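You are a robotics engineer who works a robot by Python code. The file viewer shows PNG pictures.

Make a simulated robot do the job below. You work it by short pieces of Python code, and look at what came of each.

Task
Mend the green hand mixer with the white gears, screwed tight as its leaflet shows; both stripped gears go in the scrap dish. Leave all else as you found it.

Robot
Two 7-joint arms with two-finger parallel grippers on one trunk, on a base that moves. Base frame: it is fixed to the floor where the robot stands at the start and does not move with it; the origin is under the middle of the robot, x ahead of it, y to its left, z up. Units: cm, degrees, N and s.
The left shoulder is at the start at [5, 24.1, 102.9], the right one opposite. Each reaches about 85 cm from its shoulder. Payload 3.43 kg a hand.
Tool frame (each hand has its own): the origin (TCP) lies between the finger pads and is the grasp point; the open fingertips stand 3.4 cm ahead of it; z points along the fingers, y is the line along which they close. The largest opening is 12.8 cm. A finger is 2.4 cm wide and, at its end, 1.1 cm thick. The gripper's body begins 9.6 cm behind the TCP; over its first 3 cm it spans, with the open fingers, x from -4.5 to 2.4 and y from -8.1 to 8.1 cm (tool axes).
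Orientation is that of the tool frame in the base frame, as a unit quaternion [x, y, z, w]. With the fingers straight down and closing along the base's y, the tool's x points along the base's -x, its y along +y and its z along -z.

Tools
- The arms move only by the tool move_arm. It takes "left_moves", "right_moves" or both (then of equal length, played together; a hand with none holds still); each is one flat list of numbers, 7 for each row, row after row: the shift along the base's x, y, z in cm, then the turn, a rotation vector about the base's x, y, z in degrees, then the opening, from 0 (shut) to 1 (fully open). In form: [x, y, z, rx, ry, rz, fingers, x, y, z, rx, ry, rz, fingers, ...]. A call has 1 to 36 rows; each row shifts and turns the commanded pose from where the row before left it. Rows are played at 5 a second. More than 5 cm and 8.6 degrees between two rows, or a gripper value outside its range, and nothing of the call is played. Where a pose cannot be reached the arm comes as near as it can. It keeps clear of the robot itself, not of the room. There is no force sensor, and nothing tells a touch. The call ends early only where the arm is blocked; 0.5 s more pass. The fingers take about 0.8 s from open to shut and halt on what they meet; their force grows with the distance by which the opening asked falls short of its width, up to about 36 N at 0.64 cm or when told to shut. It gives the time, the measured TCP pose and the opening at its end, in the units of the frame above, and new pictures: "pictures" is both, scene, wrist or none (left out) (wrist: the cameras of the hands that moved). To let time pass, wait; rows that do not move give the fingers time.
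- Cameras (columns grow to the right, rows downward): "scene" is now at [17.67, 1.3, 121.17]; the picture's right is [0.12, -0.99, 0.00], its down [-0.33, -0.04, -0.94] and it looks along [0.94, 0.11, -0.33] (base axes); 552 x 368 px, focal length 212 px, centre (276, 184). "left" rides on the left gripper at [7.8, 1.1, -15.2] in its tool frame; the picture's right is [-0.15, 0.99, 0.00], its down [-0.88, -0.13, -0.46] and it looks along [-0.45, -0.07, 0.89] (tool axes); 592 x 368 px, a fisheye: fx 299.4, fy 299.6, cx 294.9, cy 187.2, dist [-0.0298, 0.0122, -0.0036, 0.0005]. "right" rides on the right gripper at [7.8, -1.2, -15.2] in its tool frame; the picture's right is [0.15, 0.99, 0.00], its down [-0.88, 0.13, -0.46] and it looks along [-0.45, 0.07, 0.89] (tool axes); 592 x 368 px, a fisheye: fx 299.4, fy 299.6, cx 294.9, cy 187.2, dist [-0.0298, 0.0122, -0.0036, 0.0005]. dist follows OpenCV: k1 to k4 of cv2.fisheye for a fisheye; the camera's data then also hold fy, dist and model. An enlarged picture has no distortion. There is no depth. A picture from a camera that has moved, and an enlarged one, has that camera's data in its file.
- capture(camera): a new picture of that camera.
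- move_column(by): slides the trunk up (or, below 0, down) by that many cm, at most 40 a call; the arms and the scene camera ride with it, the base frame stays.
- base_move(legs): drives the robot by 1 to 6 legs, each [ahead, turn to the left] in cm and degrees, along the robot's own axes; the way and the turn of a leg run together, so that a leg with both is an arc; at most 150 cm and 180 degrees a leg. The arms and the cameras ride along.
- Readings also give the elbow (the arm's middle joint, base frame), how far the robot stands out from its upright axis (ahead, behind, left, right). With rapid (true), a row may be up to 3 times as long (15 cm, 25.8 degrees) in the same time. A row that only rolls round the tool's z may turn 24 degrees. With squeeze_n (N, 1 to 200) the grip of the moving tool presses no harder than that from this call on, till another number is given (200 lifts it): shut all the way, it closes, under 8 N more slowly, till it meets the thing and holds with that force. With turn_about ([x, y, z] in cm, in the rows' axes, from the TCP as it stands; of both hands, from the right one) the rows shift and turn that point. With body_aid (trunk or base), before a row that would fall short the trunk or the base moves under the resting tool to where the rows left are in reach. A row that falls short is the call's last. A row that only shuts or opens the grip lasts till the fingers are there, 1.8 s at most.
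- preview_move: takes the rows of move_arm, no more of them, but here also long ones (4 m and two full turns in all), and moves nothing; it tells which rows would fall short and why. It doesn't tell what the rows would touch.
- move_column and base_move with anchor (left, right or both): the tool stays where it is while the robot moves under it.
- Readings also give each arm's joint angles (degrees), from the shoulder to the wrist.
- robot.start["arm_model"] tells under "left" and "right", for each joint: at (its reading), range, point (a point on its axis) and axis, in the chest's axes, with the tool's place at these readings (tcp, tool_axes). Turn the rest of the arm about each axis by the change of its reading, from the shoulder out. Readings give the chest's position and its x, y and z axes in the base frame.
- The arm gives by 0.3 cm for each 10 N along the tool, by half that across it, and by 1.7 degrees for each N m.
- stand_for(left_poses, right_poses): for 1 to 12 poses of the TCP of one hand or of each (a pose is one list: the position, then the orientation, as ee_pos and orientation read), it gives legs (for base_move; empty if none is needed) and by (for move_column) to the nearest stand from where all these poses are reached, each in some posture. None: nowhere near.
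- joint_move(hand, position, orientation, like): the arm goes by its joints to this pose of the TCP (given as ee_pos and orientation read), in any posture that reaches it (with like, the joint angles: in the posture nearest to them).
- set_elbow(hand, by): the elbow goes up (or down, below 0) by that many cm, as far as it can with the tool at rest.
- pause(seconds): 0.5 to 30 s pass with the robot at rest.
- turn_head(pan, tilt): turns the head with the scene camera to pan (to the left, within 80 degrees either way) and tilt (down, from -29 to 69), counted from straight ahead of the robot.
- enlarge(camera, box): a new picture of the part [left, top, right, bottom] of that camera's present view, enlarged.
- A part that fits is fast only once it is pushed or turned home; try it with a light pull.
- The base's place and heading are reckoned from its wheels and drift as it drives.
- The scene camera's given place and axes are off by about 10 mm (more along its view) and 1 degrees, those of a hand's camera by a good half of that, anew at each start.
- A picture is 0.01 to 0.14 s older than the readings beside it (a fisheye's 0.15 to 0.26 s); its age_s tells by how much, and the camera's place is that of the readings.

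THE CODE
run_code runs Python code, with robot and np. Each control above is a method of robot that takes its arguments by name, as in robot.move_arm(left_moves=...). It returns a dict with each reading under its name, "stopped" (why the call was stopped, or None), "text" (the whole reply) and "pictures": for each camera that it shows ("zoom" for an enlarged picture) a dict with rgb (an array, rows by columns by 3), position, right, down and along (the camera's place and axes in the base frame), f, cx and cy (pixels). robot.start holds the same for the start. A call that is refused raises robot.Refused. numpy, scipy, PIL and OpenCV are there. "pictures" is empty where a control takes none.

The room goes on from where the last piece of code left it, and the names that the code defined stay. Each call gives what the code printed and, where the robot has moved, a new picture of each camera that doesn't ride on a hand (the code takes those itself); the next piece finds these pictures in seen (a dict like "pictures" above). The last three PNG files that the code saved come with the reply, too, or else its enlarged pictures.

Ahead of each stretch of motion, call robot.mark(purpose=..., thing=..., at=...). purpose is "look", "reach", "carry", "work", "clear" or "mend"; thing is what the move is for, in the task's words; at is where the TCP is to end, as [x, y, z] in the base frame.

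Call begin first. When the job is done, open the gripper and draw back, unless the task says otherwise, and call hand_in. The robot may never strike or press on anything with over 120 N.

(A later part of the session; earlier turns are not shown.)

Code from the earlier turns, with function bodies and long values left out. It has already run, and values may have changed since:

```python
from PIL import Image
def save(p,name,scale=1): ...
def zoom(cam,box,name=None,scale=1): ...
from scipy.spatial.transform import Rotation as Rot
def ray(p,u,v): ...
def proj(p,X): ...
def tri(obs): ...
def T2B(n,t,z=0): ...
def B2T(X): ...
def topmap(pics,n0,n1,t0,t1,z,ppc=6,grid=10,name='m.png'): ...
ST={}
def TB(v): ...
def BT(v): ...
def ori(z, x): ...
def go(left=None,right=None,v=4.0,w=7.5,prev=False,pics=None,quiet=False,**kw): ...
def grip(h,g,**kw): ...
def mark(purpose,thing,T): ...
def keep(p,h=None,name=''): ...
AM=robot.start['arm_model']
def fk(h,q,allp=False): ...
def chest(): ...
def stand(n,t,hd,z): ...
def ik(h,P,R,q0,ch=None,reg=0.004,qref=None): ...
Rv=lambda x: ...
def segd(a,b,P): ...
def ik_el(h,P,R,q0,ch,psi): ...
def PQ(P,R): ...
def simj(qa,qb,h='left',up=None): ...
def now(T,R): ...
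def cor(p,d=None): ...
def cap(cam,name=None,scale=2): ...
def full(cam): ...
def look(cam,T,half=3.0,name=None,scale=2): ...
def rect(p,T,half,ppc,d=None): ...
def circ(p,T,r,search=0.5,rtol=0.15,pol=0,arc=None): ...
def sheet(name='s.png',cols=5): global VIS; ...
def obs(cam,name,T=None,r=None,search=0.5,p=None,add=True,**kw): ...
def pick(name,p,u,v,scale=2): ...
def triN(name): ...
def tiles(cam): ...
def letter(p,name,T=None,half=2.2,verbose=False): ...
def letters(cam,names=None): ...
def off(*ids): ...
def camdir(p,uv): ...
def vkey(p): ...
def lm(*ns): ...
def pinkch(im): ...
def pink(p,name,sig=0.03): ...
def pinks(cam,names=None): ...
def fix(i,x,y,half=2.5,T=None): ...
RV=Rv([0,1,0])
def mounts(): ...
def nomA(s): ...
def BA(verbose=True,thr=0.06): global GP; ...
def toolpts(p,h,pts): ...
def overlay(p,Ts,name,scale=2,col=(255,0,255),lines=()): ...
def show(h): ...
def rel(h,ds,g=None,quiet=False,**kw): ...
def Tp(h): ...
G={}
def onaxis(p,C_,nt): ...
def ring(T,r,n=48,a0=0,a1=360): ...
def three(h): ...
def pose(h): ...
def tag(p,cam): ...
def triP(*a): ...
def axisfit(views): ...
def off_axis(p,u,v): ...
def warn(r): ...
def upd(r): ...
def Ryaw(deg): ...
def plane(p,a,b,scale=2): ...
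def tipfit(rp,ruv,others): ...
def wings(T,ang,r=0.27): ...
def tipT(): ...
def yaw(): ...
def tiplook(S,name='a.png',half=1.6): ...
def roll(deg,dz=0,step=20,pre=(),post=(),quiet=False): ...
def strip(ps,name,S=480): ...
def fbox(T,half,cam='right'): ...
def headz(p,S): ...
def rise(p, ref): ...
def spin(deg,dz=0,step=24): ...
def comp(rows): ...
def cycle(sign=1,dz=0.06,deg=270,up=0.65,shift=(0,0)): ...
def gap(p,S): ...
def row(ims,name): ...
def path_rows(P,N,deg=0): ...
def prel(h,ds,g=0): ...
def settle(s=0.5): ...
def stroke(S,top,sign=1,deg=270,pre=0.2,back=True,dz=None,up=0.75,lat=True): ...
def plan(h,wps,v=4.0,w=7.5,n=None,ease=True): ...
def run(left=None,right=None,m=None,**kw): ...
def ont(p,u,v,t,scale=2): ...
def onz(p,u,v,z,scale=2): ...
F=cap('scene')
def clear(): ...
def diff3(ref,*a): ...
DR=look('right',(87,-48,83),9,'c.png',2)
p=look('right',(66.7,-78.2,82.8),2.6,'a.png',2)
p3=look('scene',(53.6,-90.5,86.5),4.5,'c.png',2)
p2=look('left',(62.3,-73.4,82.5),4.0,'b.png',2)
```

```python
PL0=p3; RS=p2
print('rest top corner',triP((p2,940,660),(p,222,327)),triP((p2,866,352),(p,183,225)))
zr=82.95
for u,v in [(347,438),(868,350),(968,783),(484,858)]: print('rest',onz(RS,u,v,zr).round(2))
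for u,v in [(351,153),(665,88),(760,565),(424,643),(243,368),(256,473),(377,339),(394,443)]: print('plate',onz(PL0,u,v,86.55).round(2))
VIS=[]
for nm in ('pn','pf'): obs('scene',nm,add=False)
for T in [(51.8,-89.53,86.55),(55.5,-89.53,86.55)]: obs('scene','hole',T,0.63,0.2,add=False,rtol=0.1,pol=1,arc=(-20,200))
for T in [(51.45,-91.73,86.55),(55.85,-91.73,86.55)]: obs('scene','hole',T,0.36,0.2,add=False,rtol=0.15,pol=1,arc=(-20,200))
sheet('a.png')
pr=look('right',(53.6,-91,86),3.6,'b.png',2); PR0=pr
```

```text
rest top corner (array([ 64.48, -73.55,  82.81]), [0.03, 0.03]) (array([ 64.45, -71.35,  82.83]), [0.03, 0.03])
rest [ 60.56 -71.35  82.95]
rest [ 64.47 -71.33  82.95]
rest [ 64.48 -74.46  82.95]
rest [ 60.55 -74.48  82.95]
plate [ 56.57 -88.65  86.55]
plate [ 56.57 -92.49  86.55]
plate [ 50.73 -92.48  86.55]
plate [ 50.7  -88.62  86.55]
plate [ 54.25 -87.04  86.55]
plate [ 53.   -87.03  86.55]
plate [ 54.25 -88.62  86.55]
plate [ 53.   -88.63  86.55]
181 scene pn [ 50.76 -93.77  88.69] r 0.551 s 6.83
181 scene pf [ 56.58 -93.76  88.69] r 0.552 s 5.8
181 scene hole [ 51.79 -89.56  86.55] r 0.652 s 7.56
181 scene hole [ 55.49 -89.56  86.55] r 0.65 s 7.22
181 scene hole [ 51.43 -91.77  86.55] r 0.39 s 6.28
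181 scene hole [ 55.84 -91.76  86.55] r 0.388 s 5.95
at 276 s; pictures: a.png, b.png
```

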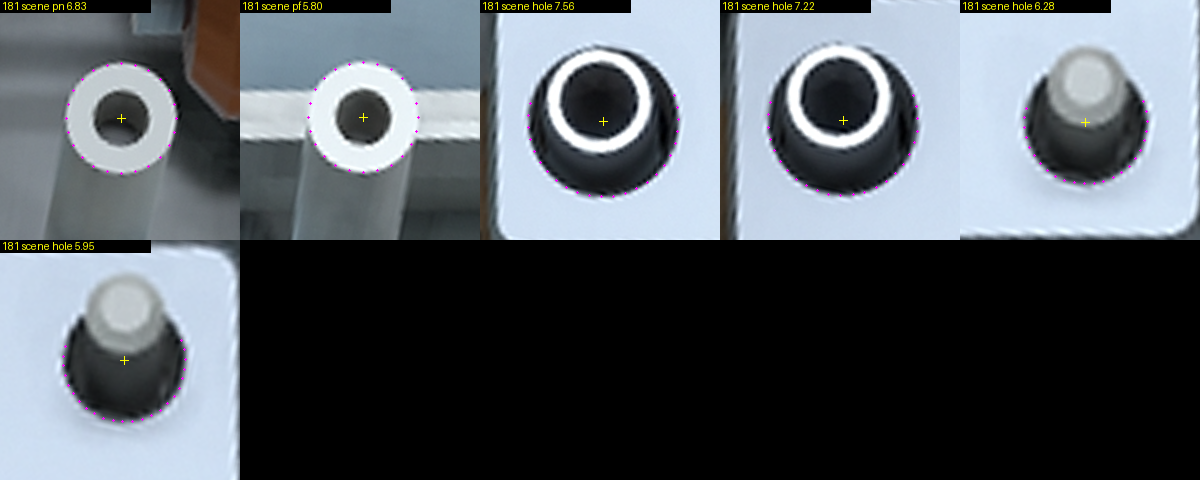

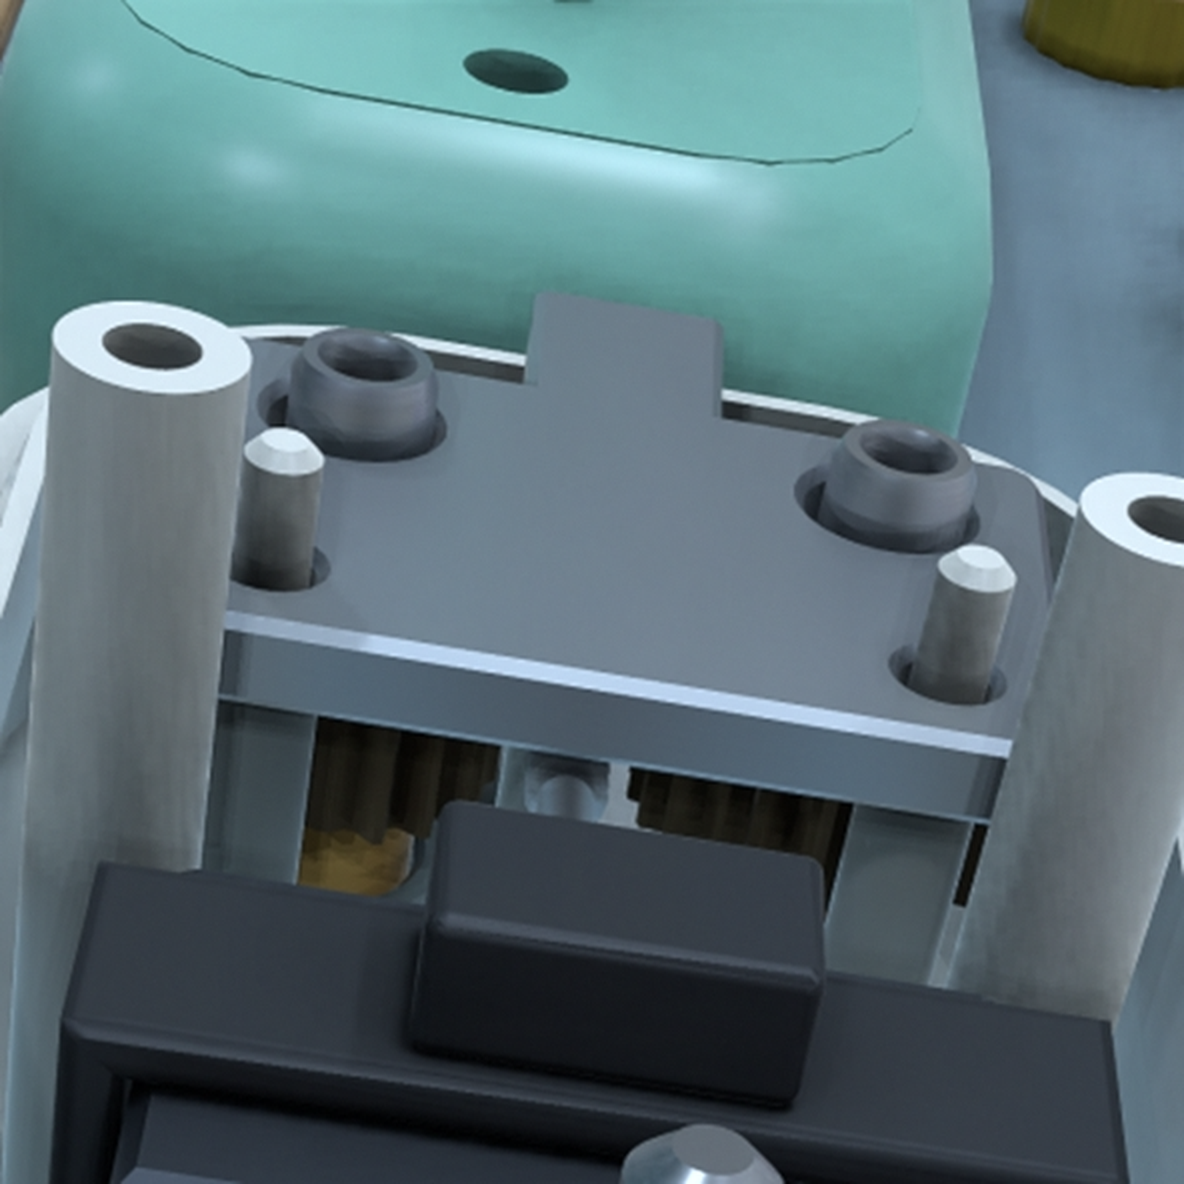

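```python
rel('left',[(0,0,-0.33)]); G['cn_park']=pose('left')
mark('clear','red cap',(66.6,-78.3,88.5))
grip('left',0.19)
run(left=[(TB((66.55,-78.3,88.3)),RV,0.19,2.5),(TB((62,-83,92.0)),RV,0.4),(TB((54.5,-89.8,93.0)),RV,0.55),(TB((53.64,-90.45,92.0)),RV,0.55,2.0),(TB((53.64,-90.45,89.15)),RV,0.55,1.6)],m=('reach','metal plate',(53.64,-90.45,89.1)))
p=look('right',(53.6,-91,86.5),5,'a.png',2); p2=look('left',(53.6,-90.5,86.5),5,'b.png',2)
```

```text
left T [66.60 -78.16 85.65] z [0.004 0.003 -1.000] x [-0.002 1.000 0.003] gap 1.24 q [95 30 -121 101 89 -61 -15] elb [57 -54 124] t 276.3
left gap 2.46 None
9 rows every row is in reach
left T [53.81 -90.44 89.22] z [0.001 -0.002 -1.000] x [-0.001 1.000 -0.002] gap 7.08 q [99 10 -116 114 88 -64 17] elb [60 -64 126] t 279.9
at 280 s; pictures: scene, a.png, b.png
```

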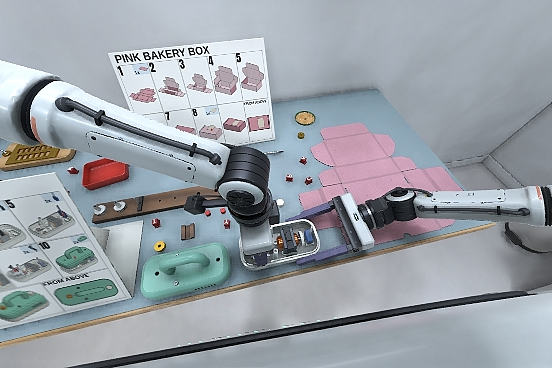

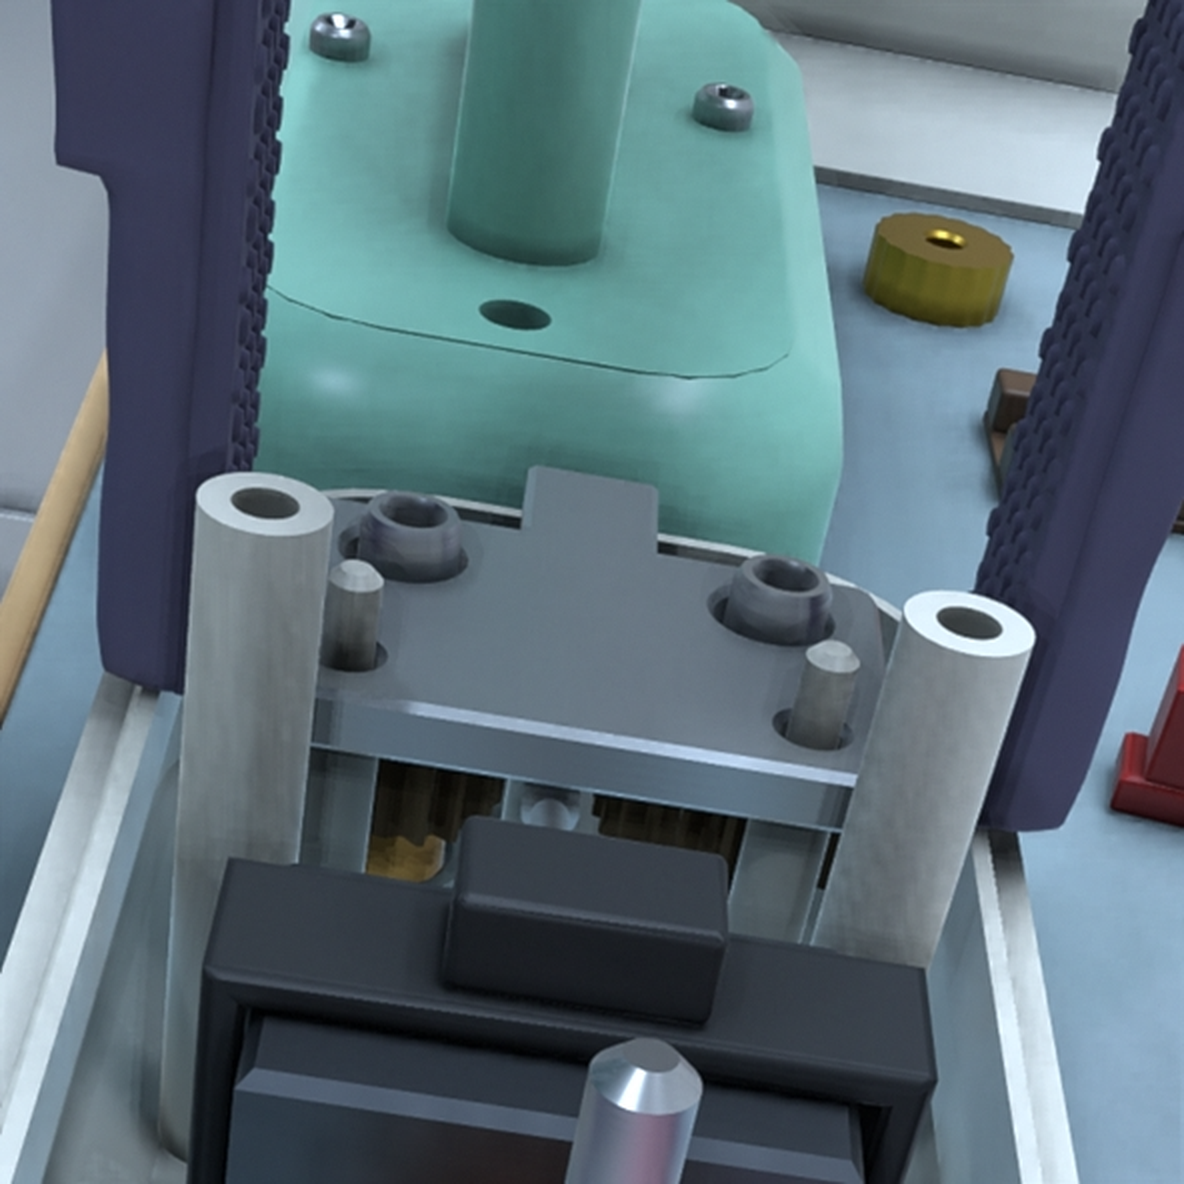

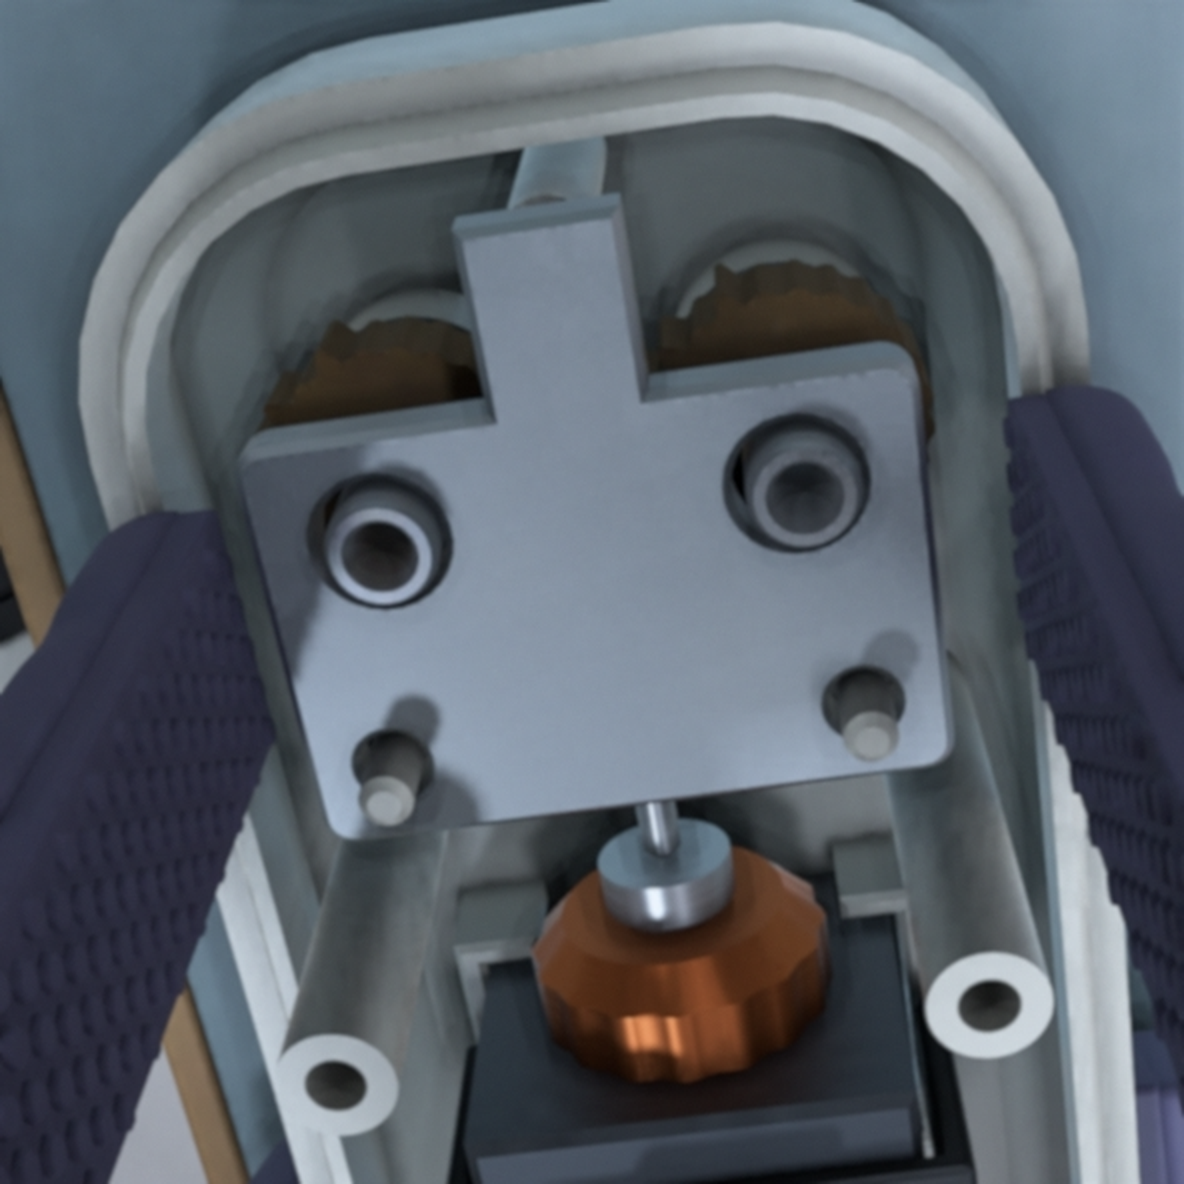

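```python
rel('left',[(-0.17,0,-0.1)])
grip('left',0.0); G['pl']=pose('left'); show('left')
PLG=dict(r=look('right',(53.6,-91,86.5),5),l=look('left',(53.6,-90.5,86.5),5))
mark('carry','metal plate',(53.64,-90.45,92.3))
rel('left',[(0,0,0.3),(0,0,0.5),(0,0,0.7),(0,0,0.9),(0,0,0.8)])
p=look('right',(53.6,-90.5,87),4.5,'a.png',2); p2=look('left',(53.6,-90.5,88.5),5,'b.png',2); PL1=dict(r=p,l=p2,pose=pose('left'))
```

```text
left T [53.77 -90.40 89.22] z [0.003 -0.001 -1.000] x [-0.002 1.000 -0.001] gap 7.03 q [99 10 -116 114 88 -64 17] elb [60 -64 126] t 280.3
left gap 5.88 None
left T [53.61 -90.46 89.18] z [-0.001 0.002 -1.000] x [-0.002 1.000 0.002] gap 5.88 q [99 9 -116 114 88 -64 17] elb [60 -64 126] t 281.4
left T [53.57 -90.53 92.27] z [0.001 0.001 -1.000] x [-0.002 1.000 0.001] gap 5.88 q [102 11 -112 116 92 -67 16] elb [59 -63 128] t 282.8
at 283 s; pictures: scene, a.png, b.png
```

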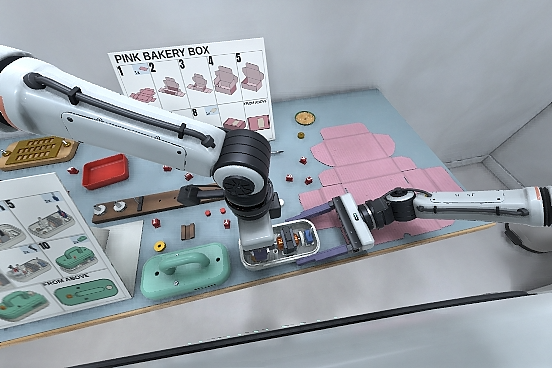

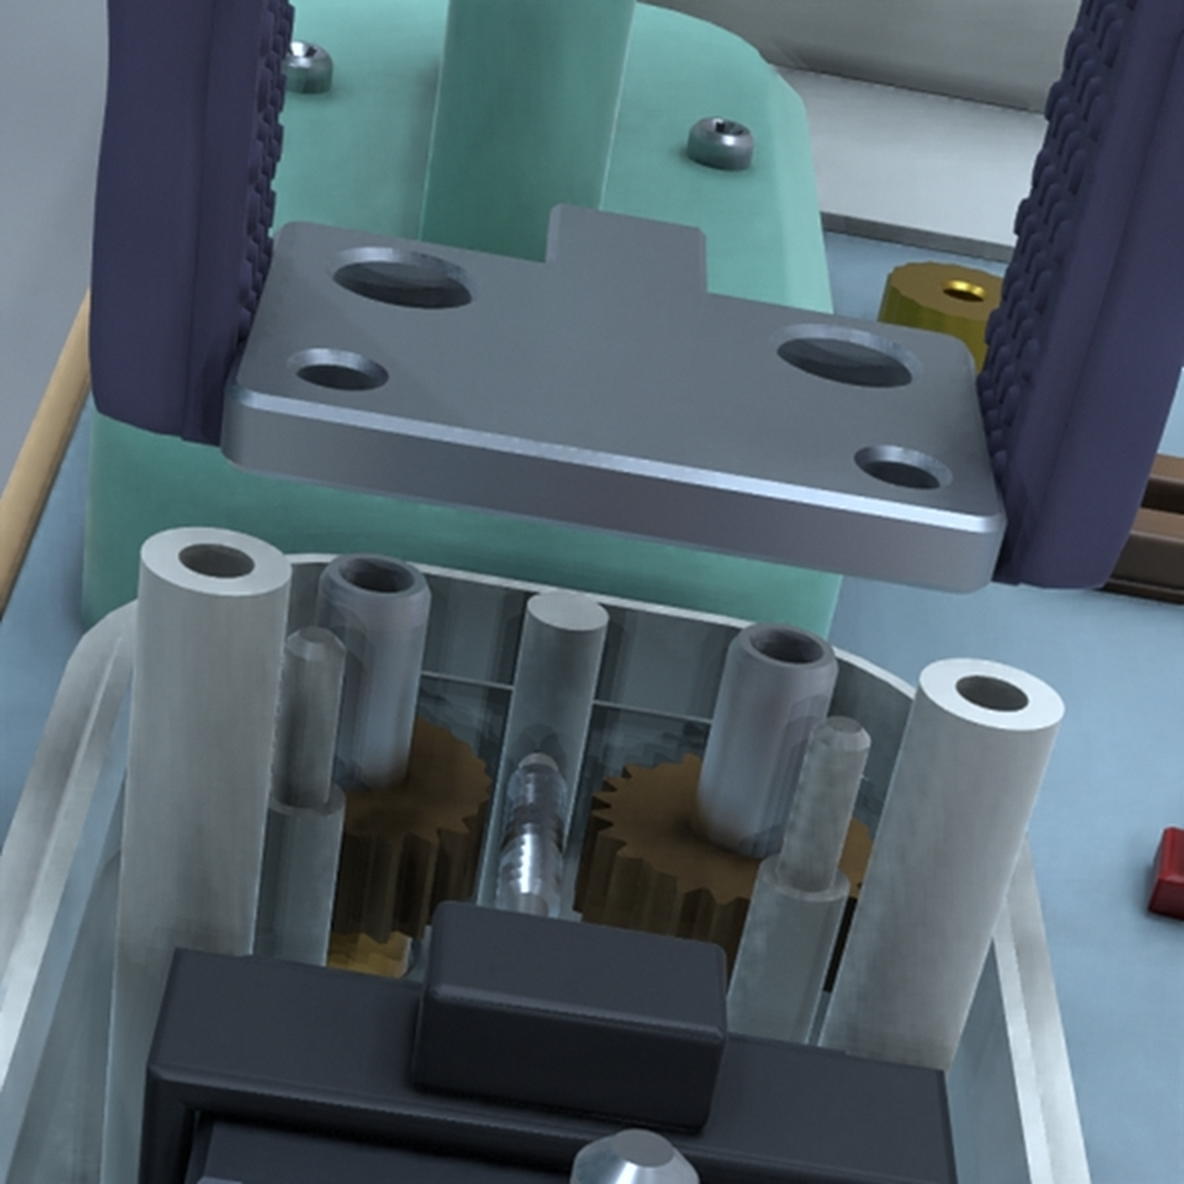

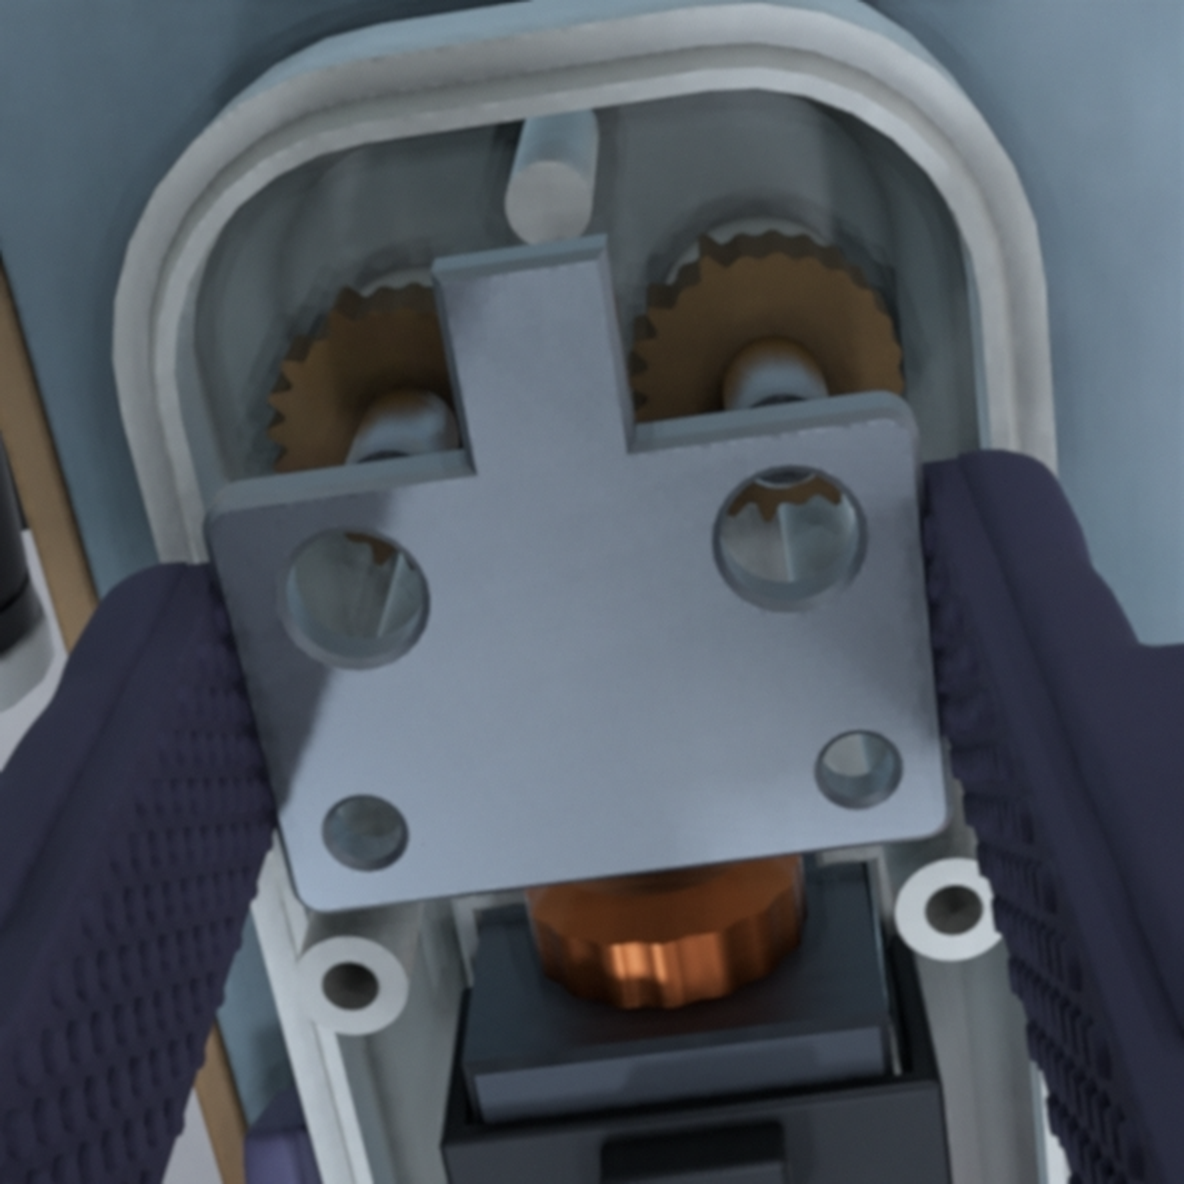

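```python
run(left=[(TB((59.5,-85,92.4)),RV,None,3.0),(TB((62.8,-73.6,89.3)),RV,None),(TB((62.9,-72.8,87.2)),RV,None,2.0),(TB((62.9,-72.8,86.15)),RV,None,0.9)],m=('carry','metal plate',(62.9,-72.8,86.0)))
p=look('right',(62.7,-74,82.8),4,'a.png',2); p2=look('left',(62.9,-72.8,83.3),5,'b.png',2); p3=look('scene',(53.6,-90,85.5),4.5,'c.png',2); OG0=p3
```

```text
10 rows every row is in reach
left T [62.90 -72.88 86.15] z [-0.002 0.002 -1.000] x [-0.003 1.000 0.002] gap 5.88 q [98 40 -125 113 84 -60 -14] elb [55 -49 125] t 285.3
at 285 s; pictures: scene, a.png, b.png, c.png
```

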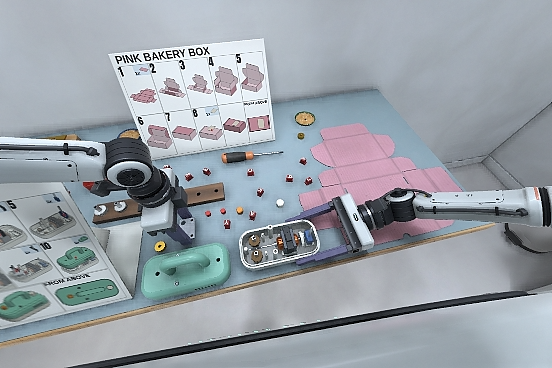

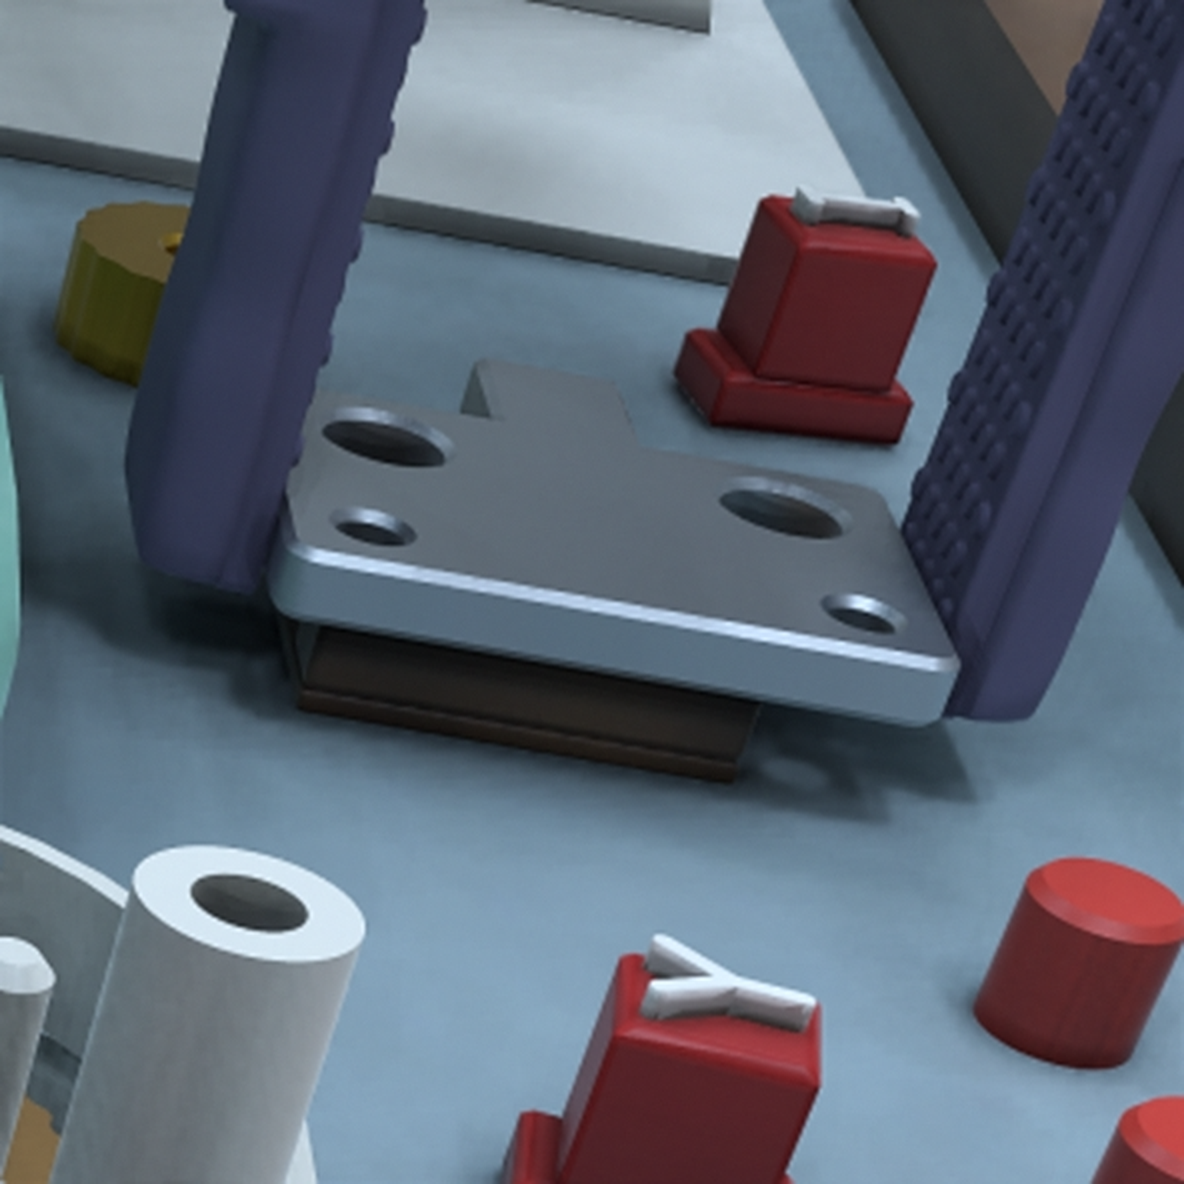

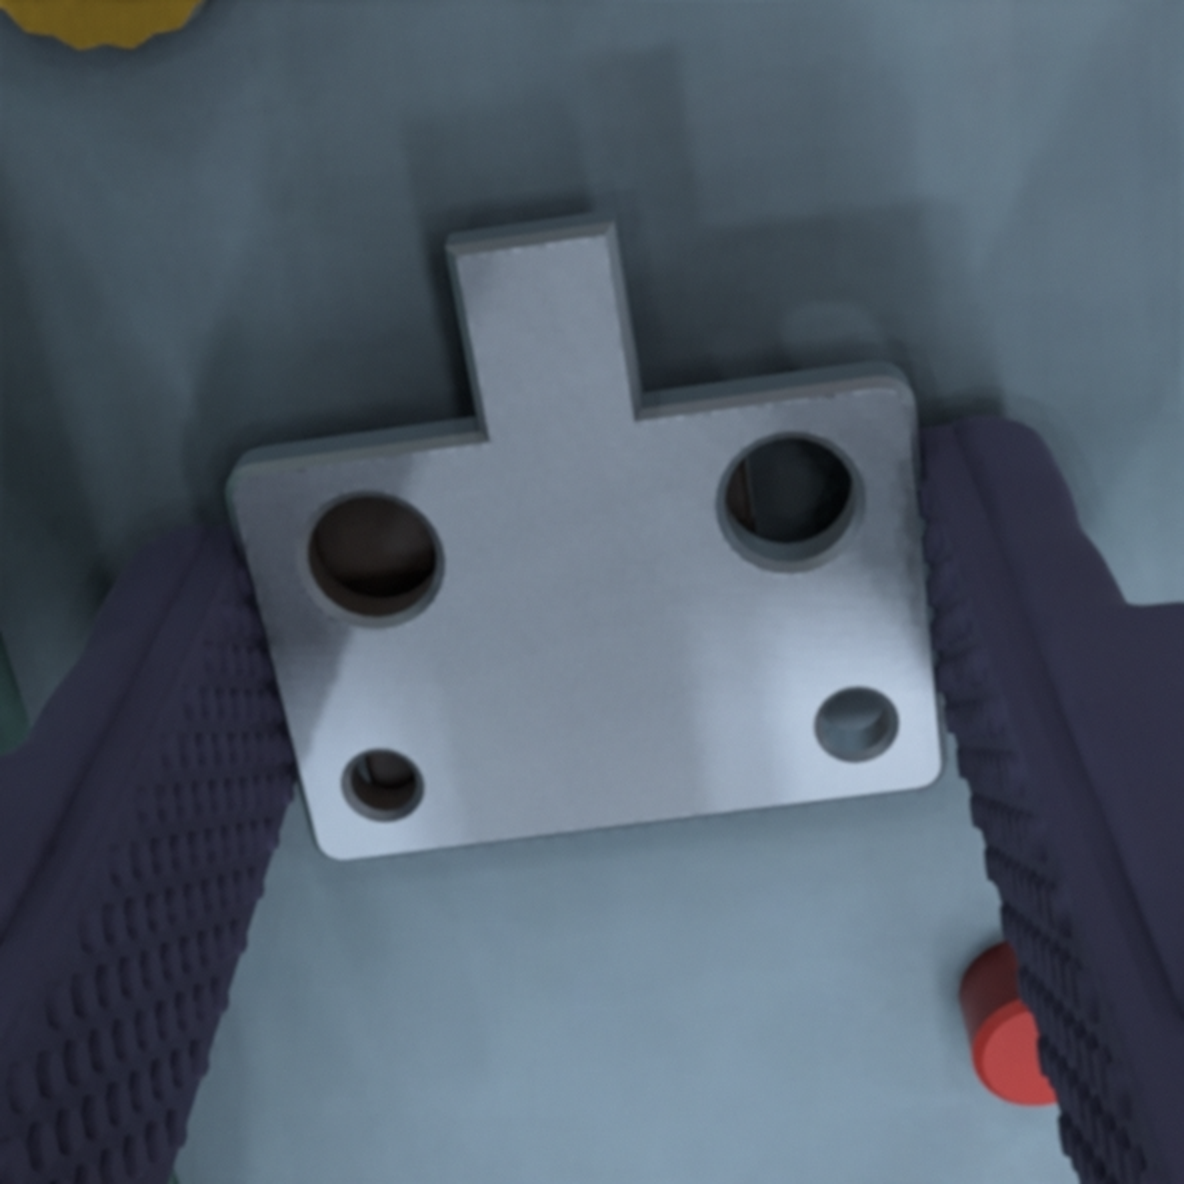

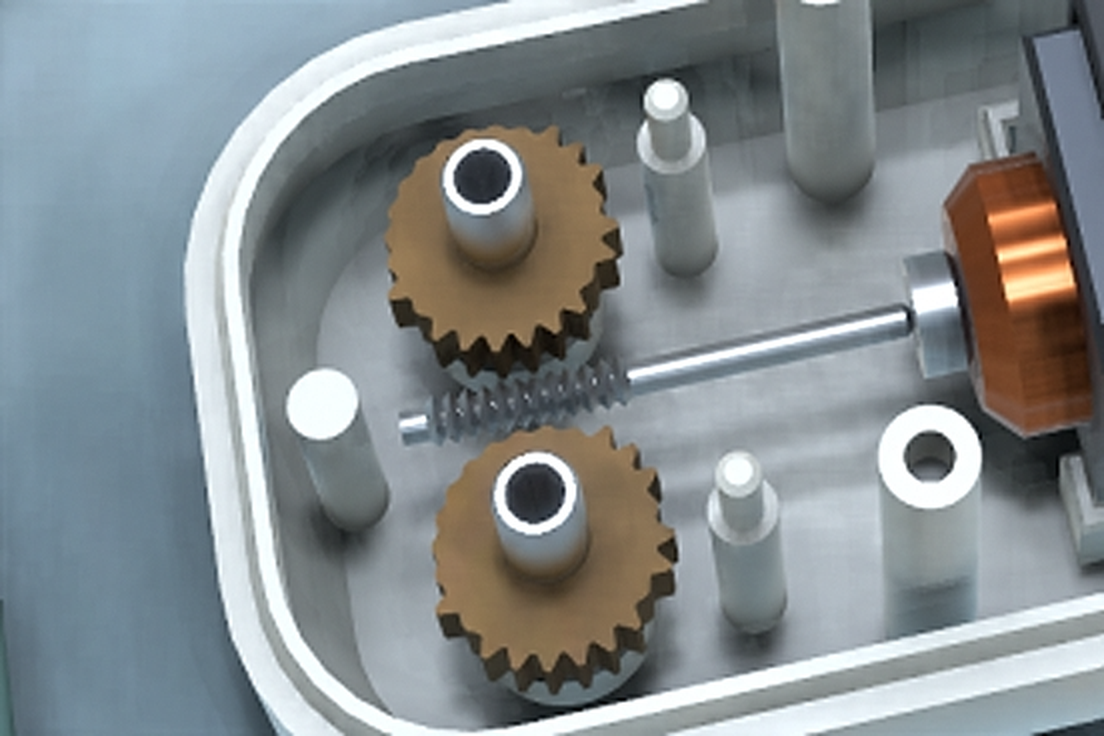

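```python
im=overlay(F,[],None,6); im.crop((440,860,840,1180)).resize((1200,960),Image.LANCZOS).save('a.png')
```

```text
at 285 s; pictures: a.png
```

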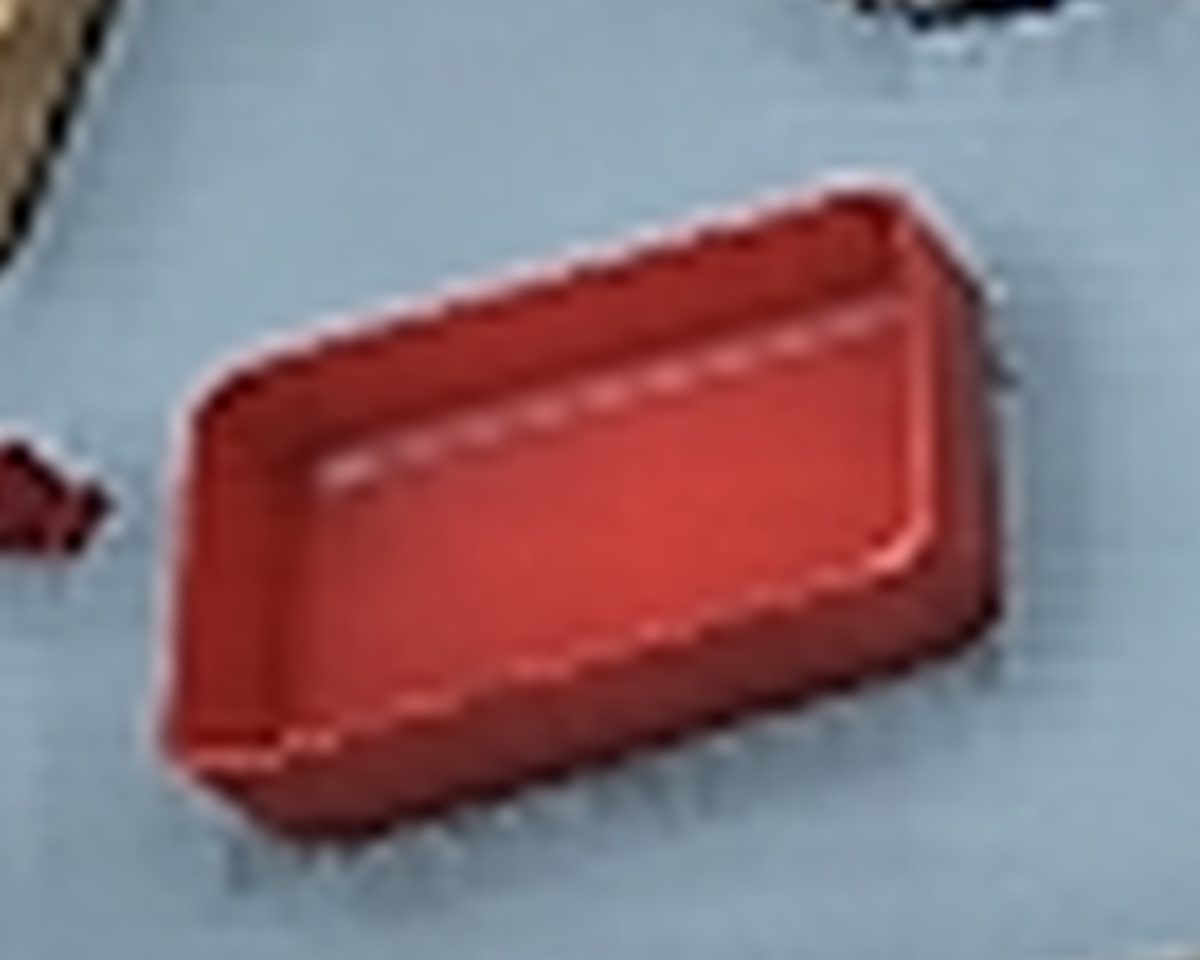

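```python
def s2(x,y): return ((440+x/3)/3,(860+y/3)/3)
cs=[((180,760),(272,515)),((205,395),(600,558)),((895,195),(908,738)),((915,550),(545,698))]
for a,b in cs: print(triP((F,*s2(*a)),(DR,*b)))
def Rt(tilt,az,x=(0,1,0)):
    """tool leaning by tilt: the fingers point towards azimuth az (0 = +n, 90 = +t)"""
    ax=TB((np.sin(np.radians(az)),-np.cos(np.radians(az)),0))
    return Rot.from_rotvec(ax*np.radians(tilt))*RV
print(BT(Rt(20,0).as_matrix()[:,2]),BT(Rt(20,90).as_matrix()[:,2]))
ch=chest(); q0=ST['left_joint angles']
LEAF2=np.array([[48.8+(64.5-48.8)*s,t,82.4+(108-82.4)*s] for s in np.linspace(0,1,14) for t in np.linspace(-19,-61.4,40)])
def tst(T,R,q0=None):
    q,e,E,W=ik('left',TB(T),R,q0 or ST['left_joint angles']); S=BT(ch[0]+ch[1]@np.array(AM['left']['point'][1]))
    print(np.round(T,1),q.round(),'err',round(e,2),'E',E.round(),'W',W.round(),'clr',round(min(segd(S,E,LEAF2),segd(E,W,LEAF2)),1))
for tilt in (0,8,15):
  for tip in [(85,-53,82.6),(85,-48,82.6)]:
    R=Rt(tilt,15); z=BT(R.as_matrix()[:,2]); tst(np.array(tip)-z*7.2,R)
tst((72.78,-55.6,88.2),RV); tst((72.76,-50.6,88.2),RV)
```

```text
(array([ 82.52, -43.74,  84.36]), [0.06, 0.06])
(array([ 90.85, -41.93,  84.34]), [0.06, 0.06])
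(array([ 92.99, -52.76,  84.44]), [0.05, 0.05])
(array([ 84.6 , -54.47,  84.32]), [0.0, 0.0])
[ 0.34  0.   -0.94] [-0.    0.34 -0.94]
[ 85.  -53.   89.8] [  88.   36. -110.   43.  105.  -75.  -81.] err 0.02 E [ 56. -50. 121.] W [ 85. -53. 113.] clr 10.3
[ 85.  -48.   89.8] [  86.   37. -109.   34.  106.  -76.  -90.] err 0.02 E [ 56. -50. 120.] W [ 85. -48. 113.] clr 9.8
[ 84.  -53.3  89.7] [  93.   45. -116.   63.   98.  -64.  -69.] err 0.01 E [ 53. -46. 123.] W [ 81. -54. 113.] clr 10.3
[ 84.  -48.3  89.7] [  92.   48. -115.   58.  100.  -64.  -77.] err 0.01 E [ 52. -45. 122.] W [ 81. -49. 113.] clr 9.9
[ 83.2 -53.5  89.6] [  97.   49. -122.   76.   90.  -55.  -58.] err 0.01 E [ 52. -44. 124.] W [ 77. -55. 112.] clr 9.3
[ 83.2 -48.5  89.6] [  96.   53. -121.   71.   92.  -55.  -66.] err 0.01 E [ 50. -43. 124.] W [ 77. -50. 112.] clr 8.9
[ 72.8 -55.6  88.2] [  99.   56. -123.   89.   96.  -65.  -56.] err 0.0 E [ 49. -42. 124.] W [ 73. -56. 112.] clr 7.2
[ 72.8 -50.6  88.2] [  99.   61. -123.   85.   97.  -66.  -64.] err 0.0 E [ 47. -40. 124.] W [ 73. -51. 112.] clr 7.0
at 285 s; pictures: none, as the robot has not moved
```

```python
rel('left',[(0,0,-0.2)]); G['pl_park']=pose('left')
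mark('clear','metal plate',(62.9,-72.9,88.5))
grip('left',0.53)
run(left=[(TB((62.9,-73.0,88.3)),RV,0.53,2.5),(TB((61.5,-80,91.8)),RV,0.3),(TB((56.2,-88.6,92.6)),RV,0.15),(TB((55.48,-89.45,91.4)),RV,0.15,2.0),(TB((55.48,-89.45,89.0)),RV,0.15,1.5)],m=('reach','stripped gear',(55.48,-89.45,88.95)))
p=look('right',(55.5,-89.5,86),3,'a.png',2); p2=look('left',(55.5,-89.5,86),3.2,'b.png',2); p3=look('scene',(62.9,-72.8,83),4.5,'c.png',2)
```

```text
left T [62.88 -72.88 86.15] z [-0.002 0.003 -1.000] x [-0.001 1.000 0.003] gap 5.88 q [98 40 -125 113 84 -61 -14] elb [55 -49 125] t 285.7
left gap 6.8 None
9 rows every row is in reach
left T [55.61 -89.46 89.14] z [0.002 0.007 -1.000] x [0.002 1.000 0.007] gap 1.87 q [98 12 -116 112 88 -65 13] elb [60 -63 126] t 288.7
at 289 s; pictures: scene, a.png, b.png, c.png
```

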